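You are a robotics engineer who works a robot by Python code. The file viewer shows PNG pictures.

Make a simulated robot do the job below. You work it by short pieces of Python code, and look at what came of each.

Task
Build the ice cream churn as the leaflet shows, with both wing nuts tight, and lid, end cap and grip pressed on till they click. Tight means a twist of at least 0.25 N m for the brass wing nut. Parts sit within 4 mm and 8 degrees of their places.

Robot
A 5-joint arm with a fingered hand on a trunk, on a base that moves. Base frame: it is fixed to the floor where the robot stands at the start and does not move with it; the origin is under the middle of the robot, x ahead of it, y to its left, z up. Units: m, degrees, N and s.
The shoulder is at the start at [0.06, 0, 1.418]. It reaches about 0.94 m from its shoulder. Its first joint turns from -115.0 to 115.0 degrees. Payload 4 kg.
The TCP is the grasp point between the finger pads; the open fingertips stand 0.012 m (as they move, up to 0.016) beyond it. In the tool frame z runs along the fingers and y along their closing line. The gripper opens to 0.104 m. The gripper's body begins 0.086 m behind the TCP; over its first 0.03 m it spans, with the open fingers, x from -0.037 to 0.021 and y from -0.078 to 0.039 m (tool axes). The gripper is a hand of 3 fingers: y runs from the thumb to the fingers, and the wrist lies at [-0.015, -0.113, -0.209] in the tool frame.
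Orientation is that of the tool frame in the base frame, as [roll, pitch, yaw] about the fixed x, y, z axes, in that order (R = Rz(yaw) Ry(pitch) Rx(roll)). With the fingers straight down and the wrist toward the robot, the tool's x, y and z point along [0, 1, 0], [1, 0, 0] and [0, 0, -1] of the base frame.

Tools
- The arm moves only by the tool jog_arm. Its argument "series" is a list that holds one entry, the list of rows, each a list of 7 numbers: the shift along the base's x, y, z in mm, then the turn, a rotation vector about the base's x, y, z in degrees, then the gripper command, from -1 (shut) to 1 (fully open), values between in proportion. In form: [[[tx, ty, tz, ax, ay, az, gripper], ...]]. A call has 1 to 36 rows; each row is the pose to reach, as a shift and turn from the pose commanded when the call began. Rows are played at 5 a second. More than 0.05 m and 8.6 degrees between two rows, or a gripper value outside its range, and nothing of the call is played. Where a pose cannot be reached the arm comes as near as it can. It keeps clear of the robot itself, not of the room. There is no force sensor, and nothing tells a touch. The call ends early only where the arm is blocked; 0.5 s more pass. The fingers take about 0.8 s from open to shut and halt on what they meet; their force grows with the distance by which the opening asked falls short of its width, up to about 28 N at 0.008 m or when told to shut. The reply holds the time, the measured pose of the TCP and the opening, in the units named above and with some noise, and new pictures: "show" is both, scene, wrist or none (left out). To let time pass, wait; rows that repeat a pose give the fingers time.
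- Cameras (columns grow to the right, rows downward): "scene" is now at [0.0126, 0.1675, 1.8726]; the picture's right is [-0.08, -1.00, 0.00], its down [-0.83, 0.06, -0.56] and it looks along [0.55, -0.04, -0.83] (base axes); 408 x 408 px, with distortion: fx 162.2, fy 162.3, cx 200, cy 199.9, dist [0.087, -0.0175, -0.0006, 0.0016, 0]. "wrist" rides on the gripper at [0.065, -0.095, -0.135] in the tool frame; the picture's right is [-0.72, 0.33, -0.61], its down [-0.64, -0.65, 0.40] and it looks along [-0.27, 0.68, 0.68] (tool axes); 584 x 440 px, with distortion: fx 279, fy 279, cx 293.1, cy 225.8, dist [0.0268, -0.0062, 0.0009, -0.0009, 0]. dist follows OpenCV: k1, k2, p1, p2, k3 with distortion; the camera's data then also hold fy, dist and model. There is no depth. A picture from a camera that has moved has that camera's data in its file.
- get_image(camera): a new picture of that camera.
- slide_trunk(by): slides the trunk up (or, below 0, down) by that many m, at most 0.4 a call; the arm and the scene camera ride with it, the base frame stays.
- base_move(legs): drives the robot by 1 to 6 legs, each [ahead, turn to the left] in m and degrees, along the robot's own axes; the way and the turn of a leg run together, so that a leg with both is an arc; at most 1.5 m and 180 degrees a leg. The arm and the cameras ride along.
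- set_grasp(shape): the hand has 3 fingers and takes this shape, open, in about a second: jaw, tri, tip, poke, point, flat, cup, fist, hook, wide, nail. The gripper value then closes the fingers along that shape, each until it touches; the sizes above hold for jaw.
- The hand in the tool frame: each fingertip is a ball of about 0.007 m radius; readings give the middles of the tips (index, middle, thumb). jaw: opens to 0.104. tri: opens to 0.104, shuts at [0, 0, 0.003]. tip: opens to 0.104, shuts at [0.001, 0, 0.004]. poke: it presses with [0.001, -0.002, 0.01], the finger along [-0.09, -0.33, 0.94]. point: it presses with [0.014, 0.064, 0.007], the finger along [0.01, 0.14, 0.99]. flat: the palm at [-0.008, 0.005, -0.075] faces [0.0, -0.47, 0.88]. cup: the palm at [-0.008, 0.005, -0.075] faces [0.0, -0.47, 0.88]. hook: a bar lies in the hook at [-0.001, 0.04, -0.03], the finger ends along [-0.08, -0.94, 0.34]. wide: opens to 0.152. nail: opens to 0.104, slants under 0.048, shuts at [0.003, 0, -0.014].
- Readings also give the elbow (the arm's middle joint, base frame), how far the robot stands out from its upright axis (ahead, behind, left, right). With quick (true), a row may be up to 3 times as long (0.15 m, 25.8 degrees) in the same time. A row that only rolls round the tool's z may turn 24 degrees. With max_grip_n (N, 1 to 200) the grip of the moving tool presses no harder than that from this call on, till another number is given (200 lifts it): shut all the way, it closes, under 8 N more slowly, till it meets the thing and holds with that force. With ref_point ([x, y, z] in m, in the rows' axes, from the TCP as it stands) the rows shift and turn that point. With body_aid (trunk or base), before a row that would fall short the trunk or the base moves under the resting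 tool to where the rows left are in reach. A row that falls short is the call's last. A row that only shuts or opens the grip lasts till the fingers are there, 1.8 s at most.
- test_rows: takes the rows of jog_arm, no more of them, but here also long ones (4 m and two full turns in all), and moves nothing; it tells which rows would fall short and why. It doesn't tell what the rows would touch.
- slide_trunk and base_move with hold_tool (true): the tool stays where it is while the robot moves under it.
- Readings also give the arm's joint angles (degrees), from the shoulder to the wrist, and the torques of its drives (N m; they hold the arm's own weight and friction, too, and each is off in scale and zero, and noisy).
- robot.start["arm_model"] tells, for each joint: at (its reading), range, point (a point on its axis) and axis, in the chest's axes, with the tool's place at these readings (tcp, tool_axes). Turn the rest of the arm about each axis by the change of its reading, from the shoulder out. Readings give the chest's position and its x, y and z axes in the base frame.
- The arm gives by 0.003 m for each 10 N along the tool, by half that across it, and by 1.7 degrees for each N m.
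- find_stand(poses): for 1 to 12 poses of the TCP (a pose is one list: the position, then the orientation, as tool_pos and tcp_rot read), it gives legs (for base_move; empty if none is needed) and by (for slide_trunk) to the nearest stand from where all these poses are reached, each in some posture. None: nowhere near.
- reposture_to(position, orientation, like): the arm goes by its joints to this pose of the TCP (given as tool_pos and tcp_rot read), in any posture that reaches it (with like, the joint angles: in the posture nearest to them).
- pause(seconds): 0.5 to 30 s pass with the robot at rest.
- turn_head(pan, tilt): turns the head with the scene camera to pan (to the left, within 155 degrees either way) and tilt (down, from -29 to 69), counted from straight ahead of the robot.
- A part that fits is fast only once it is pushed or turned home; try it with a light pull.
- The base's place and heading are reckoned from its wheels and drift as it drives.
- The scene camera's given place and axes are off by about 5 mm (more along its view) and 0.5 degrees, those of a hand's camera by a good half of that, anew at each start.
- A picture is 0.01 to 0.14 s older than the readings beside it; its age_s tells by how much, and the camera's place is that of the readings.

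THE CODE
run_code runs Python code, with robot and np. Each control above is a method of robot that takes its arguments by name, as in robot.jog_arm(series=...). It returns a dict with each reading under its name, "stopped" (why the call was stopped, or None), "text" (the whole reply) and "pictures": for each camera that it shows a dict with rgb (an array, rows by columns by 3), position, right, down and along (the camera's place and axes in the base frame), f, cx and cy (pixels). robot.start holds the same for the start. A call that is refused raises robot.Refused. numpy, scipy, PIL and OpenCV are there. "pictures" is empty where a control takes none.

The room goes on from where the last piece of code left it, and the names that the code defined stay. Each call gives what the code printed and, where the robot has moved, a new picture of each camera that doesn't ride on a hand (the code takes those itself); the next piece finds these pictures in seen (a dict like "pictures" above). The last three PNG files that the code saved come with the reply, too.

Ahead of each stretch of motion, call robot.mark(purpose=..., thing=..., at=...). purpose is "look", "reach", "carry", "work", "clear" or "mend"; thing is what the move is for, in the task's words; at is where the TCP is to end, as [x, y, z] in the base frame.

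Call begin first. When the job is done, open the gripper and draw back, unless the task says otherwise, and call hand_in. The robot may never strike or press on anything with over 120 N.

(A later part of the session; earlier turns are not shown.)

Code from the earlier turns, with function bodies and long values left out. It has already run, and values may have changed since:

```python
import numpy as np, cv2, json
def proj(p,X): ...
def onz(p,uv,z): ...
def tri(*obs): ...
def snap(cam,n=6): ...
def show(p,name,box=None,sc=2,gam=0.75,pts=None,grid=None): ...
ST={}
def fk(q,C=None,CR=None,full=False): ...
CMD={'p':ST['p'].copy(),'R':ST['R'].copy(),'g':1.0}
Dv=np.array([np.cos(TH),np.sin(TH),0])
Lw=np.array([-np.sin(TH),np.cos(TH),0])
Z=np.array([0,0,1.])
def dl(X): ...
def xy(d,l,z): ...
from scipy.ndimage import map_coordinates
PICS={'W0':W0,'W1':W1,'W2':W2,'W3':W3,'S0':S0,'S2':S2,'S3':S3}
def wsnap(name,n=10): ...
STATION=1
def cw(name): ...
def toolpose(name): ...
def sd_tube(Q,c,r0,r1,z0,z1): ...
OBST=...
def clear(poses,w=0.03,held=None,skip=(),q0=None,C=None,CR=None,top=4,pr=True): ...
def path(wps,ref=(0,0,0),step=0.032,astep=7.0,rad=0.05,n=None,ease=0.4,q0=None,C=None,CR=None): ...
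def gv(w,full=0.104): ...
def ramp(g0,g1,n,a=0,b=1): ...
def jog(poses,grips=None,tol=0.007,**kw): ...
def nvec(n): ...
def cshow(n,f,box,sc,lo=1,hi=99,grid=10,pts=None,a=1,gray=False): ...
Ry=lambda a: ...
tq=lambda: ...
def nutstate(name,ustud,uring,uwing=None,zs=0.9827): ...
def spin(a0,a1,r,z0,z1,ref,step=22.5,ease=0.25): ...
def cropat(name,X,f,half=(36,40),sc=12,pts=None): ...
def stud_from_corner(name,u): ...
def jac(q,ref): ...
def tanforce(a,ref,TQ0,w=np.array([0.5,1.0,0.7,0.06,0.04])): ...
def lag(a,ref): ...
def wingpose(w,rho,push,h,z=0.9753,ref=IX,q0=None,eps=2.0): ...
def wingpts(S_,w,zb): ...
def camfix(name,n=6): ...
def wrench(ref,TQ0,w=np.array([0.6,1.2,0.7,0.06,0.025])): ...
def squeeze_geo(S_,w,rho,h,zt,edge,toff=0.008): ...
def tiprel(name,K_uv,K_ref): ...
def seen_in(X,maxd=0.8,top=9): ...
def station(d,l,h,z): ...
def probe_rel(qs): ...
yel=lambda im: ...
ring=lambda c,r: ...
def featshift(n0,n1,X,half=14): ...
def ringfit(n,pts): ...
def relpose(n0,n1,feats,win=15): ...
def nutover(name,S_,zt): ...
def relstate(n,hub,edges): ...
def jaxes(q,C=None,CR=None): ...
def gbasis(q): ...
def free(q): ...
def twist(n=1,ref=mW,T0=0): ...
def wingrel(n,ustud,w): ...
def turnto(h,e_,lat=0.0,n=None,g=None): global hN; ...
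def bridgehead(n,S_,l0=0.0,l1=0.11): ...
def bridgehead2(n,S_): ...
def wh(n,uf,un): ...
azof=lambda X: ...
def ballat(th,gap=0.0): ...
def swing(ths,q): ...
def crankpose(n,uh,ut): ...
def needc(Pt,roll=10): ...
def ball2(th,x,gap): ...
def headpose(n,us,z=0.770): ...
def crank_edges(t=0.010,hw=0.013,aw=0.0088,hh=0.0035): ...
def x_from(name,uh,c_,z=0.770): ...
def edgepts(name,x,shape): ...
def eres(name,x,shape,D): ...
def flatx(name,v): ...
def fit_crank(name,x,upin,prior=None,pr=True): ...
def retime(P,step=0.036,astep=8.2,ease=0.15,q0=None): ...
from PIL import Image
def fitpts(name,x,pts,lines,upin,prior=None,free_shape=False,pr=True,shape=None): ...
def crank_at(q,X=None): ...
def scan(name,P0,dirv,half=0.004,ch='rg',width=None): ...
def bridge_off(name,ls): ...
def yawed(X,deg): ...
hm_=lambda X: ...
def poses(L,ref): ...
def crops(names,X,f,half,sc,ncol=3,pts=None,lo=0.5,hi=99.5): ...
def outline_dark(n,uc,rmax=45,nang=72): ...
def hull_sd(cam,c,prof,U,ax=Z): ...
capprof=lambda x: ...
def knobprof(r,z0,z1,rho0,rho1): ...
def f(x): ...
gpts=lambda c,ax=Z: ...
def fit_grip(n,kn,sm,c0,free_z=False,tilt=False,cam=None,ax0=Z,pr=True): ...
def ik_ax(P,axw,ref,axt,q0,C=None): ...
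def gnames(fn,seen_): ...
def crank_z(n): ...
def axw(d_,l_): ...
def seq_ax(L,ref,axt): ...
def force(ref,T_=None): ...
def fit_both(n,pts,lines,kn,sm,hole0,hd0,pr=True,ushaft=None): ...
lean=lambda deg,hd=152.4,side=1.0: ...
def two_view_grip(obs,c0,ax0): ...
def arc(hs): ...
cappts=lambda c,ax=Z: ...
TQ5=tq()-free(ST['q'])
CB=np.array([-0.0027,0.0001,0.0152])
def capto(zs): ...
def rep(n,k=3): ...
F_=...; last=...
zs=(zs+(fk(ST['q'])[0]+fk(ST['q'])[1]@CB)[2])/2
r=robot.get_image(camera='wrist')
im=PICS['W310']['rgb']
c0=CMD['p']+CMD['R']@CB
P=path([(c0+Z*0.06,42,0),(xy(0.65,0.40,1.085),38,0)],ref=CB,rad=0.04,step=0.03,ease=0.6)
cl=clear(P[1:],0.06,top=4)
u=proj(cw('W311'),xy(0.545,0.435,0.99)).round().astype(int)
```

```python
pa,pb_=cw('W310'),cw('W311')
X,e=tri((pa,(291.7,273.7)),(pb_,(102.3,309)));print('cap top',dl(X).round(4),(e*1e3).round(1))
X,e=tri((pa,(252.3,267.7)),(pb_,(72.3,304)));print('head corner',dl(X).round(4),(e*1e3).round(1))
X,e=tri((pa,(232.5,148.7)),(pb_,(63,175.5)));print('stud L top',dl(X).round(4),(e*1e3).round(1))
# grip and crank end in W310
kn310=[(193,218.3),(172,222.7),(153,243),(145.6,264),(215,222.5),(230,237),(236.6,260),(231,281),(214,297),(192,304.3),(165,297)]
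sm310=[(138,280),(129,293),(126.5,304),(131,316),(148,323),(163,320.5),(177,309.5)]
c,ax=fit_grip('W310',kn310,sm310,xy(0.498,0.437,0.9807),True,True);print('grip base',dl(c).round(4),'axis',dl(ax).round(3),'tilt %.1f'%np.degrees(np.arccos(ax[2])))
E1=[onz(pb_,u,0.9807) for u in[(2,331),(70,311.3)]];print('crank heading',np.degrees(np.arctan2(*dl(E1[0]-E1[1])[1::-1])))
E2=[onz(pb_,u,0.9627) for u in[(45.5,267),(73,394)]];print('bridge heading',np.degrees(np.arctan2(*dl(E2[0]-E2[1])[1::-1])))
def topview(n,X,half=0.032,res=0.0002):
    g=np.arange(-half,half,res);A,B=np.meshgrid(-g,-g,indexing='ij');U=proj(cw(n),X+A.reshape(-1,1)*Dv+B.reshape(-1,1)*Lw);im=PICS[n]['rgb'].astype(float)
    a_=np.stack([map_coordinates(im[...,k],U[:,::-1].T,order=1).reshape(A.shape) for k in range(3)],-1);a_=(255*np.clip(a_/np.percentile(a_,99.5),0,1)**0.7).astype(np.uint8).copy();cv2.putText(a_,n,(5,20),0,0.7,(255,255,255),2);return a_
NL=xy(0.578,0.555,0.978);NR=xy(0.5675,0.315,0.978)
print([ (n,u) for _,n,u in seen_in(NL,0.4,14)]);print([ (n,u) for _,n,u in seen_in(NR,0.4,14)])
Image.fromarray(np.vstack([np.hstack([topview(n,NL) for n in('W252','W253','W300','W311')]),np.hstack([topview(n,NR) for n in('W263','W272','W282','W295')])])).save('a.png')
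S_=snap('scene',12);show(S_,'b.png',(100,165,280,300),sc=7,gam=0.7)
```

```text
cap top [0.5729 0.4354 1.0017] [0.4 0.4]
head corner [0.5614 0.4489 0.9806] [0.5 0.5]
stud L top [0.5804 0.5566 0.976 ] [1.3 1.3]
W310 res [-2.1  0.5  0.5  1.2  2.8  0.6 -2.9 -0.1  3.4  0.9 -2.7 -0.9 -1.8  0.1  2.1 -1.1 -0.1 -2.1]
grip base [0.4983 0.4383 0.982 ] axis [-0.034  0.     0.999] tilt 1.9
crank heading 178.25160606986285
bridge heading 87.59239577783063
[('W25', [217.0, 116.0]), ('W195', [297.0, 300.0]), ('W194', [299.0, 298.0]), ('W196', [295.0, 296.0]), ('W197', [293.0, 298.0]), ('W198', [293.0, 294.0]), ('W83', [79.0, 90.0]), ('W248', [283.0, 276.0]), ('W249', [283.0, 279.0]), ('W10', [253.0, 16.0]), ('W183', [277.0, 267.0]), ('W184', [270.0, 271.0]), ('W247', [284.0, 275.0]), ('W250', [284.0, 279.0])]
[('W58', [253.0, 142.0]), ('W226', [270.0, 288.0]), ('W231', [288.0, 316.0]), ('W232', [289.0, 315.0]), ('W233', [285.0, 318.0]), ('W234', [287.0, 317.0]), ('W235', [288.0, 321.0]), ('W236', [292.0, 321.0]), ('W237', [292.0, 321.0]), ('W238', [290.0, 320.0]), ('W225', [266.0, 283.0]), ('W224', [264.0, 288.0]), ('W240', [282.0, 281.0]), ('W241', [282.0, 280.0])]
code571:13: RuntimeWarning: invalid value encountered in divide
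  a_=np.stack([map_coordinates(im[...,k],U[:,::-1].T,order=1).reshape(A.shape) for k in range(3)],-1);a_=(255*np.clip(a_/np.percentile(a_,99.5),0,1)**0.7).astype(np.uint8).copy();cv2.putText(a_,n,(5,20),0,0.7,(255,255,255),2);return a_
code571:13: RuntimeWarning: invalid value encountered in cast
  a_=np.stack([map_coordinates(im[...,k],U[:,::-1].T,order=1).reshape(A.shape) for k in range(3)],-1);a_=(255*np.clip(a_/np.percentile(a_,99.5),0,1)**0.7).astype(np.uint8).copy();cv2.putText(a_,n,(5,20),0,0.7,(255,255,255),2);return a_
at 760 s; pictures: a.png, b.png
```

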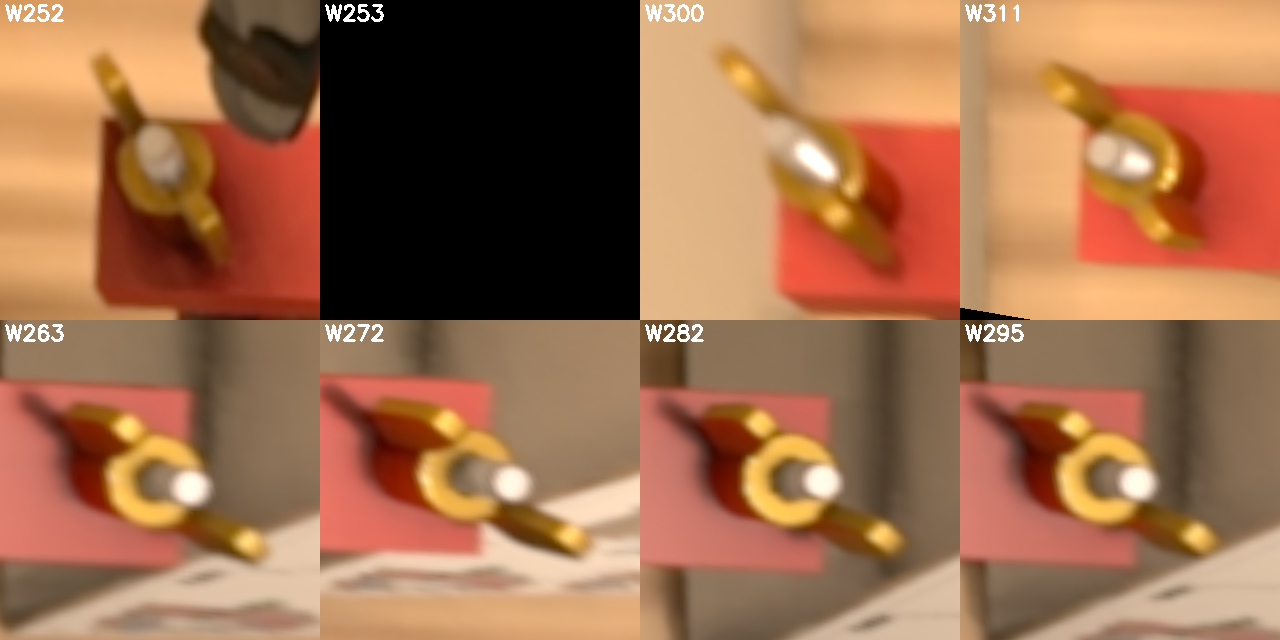

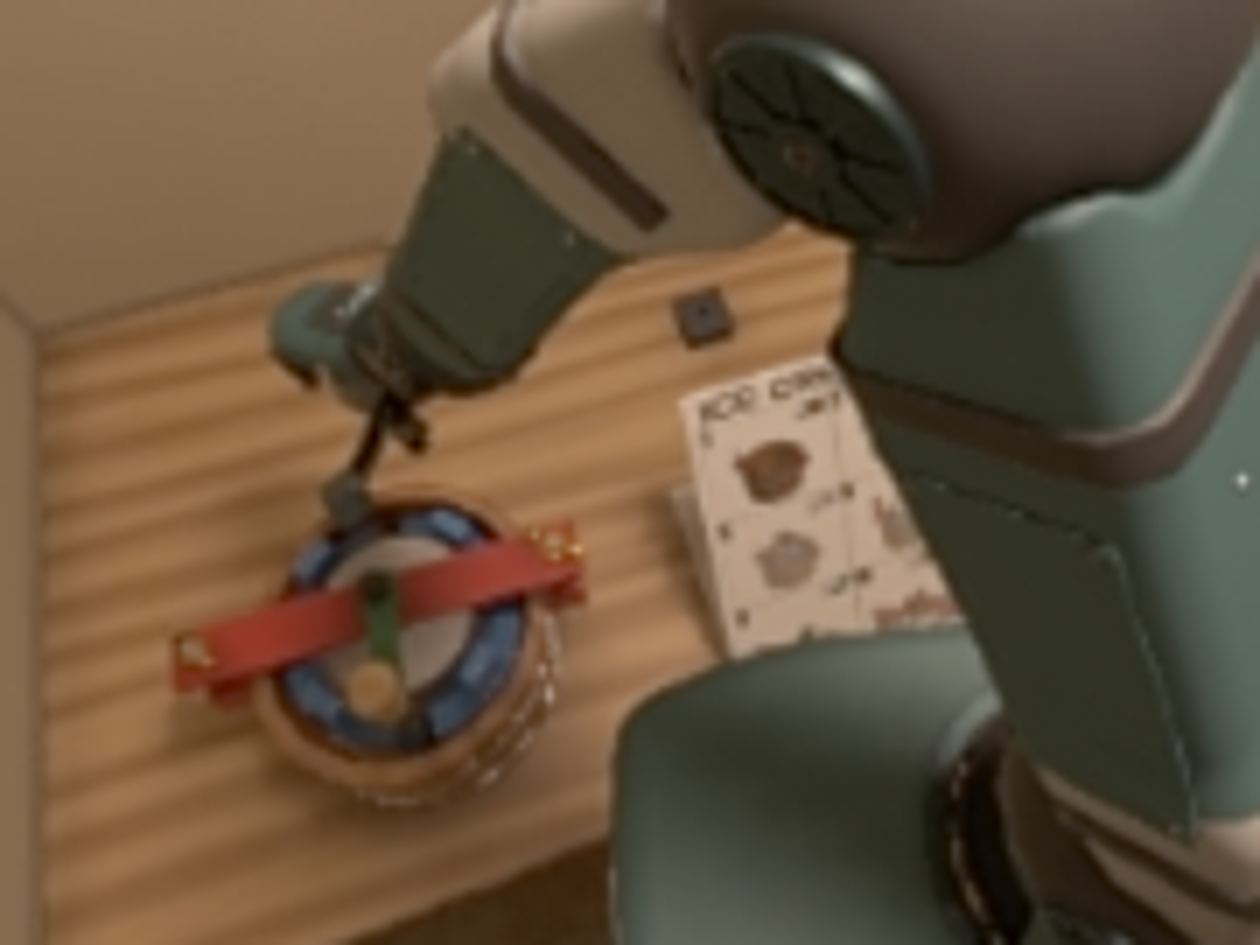

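```python
cshow('W311','a.png',(60,285,130,350),14,grid=5,lo=0.5,hi=90)
S_=snap('scene',40);PICS['Sfin']=S_;S_['station']=STATION
ps=cw('Sfin')
show(S_,'b.png',(138,238,172,276),sc=26,gam=0.7,grid=2)
def knob_at(pitch):
    t_=np.radians(pitch);piv=xy(0.5729,0.4354,0.9707)+nvec(177.8)*0.0125
    return piv+(nvec(177.8)*np.cos(t_)+Z*np.sin(t_))*0.0625+(Z*np.cos(t_)-nvec(177.8)*np.sin(t_))*0.058
capc=proj(ps,xy(0.5729,0.4354,0.994));print('cap px',capc)
for pt in(0,-2,-4,-7): print(pt,proj(ps,knob_at(pt))-capc)
im=S_['rgb'].astype(float)
yy,xx=np.mgrid[259:269,149:159];sub=im[259:269,149:159];m=sub[...,0]-sub[...,2];print(m.round().astype(int))
print(im[247:255,150:158,1].round().astype(int))
```

```text
cap px [152.5176 248.9767]
0 [ 0.176  14.8054]
-2 [ 0.3596 15.4129]
-4 [ 0.5444 16.0038]
-7 [ 0.823  16.8569]
[[31 35 41 44 44 40 35 30 30 33]
 [36 44 53 59 61 58 50 40 34 34]
 [42 54 64 69 71 69 62 49 39 34]
 [45 59 68 72 73 72 66 54 42 34]
 [44 60 69 72 73 71 66 56 44 34]
 [37 56 67 71 71 69 64 56 44 33]
 [25 46 60 65 66 64 60 53 43 32]
 [10 30 45 53 56 56 53 48 38 28]
 [-2 11 23 32 38 42 42 38 30 22]
 [-7 -2  5 12 18 24 27 24 19 15]]
[[45 29 16 14 14 21 29 25]
 [31 15 12 13 12 19 22 20]
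 [18 12 10 10 10 16 22 19]
 [16 14 11 10 13 21 25 20]
 [16 18 20 18 24 28 24 19]
 [17 19 25 29 31 32 27 19]
 [16 18 26 33 34 34 31 22]
 [16 16 25 34 36 35 32 28]]
at 760 s; pictures: a.png, b.png
```

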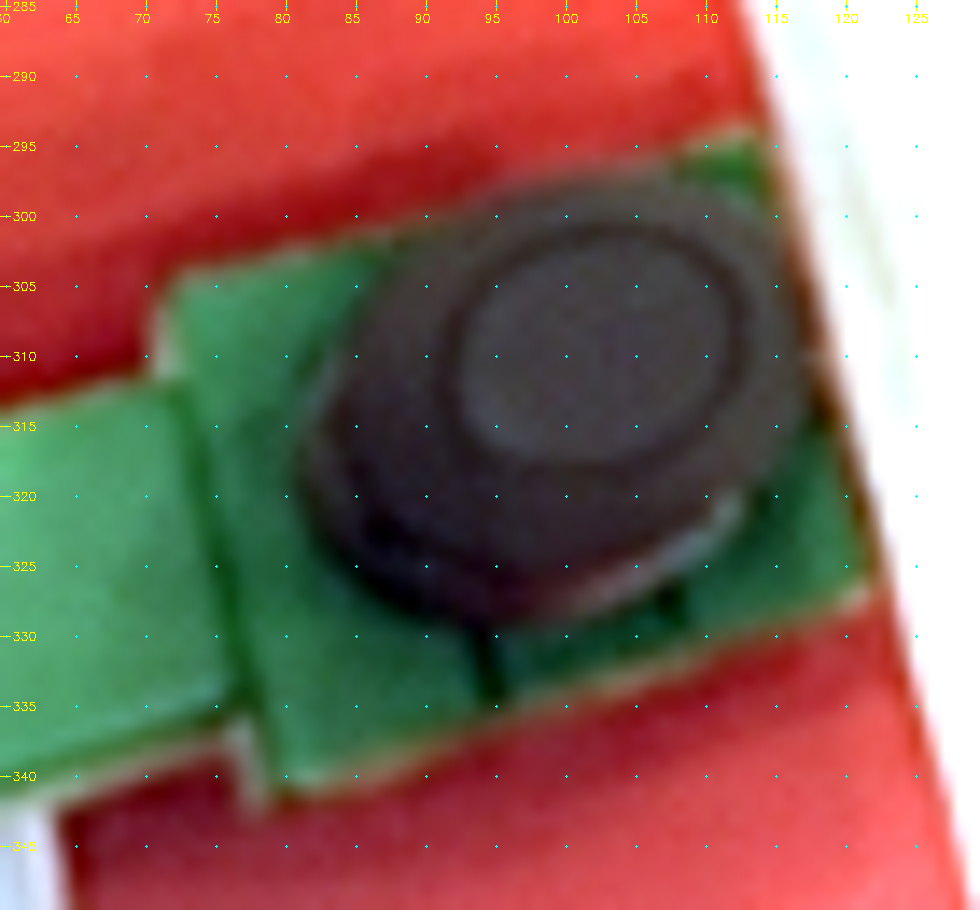

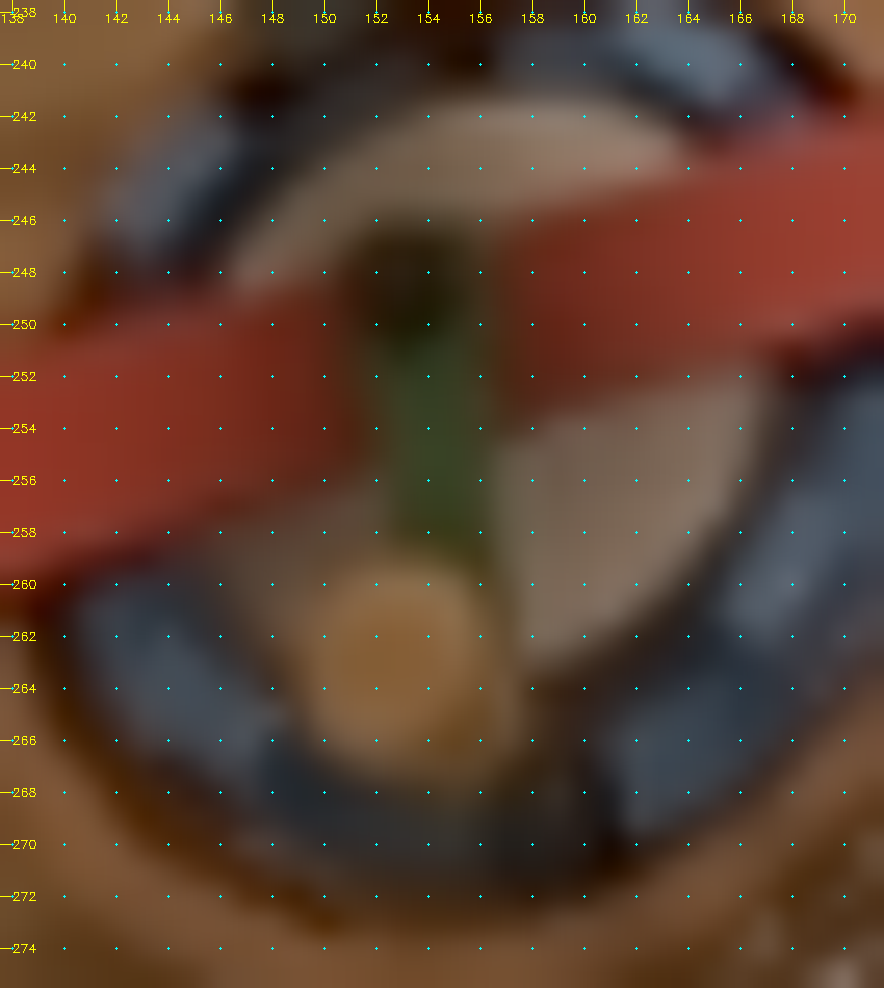

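```python
def lidfit(n,angs):
    im=PICS[n]['rgb'].astype(float);G=np.log(im[...,1]+4);p=cw(n);c=xy(0.573,0.4345,0.9295);R_=[]
    for a_ in angs:
        s_=np.arange(0.049,0.060,0.0001);U=proj(p,c+s_[:,None]*nvec(a_))
        if U.min()<2 or U[:,0].max()>581 or U[:,1].max()>437: continue
        g=np.gradient(map_coordinates(G,U[:,::-1].T,order=1));R_.append((a_,s_[np.argmin(g)]))
    R_=np.array(R_);A=np.c_[np.ones(len(R_)),np.cos(np.radians(R_[:,0])),np.sin(np.radians(R_[:,0]))];x=np.linalg.lstsq(A,R_[:,1],rcond=None)[0];print(n,'r %.1f centre shift d %.1f l %.1f'%tuple(x*1e3),'scatter %.1f'%(np.std(A@x-R_[:,1])*1e3),len(R_))
lidfit('W311',list(range(-45,50,8))+list(range(125,160,8))+list(range(205,240,8)))
lidfit('W263',list(range(-55,50,8))+list(range(135,215,8)))
lidfit('W282',list(range(-55,50,8))+list(range(185,235,8)))
print(bridge_off('W311',[-0.06,-0.05,-0.04,0.04,0.06,0.08]).mean(1).round(1)); print(ST['width'], dl(ST['p']))
```

```text
W311 r 55.2 centre shift d 1.2 l -0.1 scatter 0.2 19
W263 r 55.4 centre shift d -0.2 l -1.0 scatter 1.1 24
W282 r 55.2 centre shift d -0.2 l 0.1 scatter 0.6 21
[ 1.2  1.3  1.2  0.5 -0.3  0.1]
0.068 [0.6469 0.403  1.0989]
at 760 s; pictures: none, as the robot has not moved
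```

Request:
hand_in()

```text
Handed in.
```

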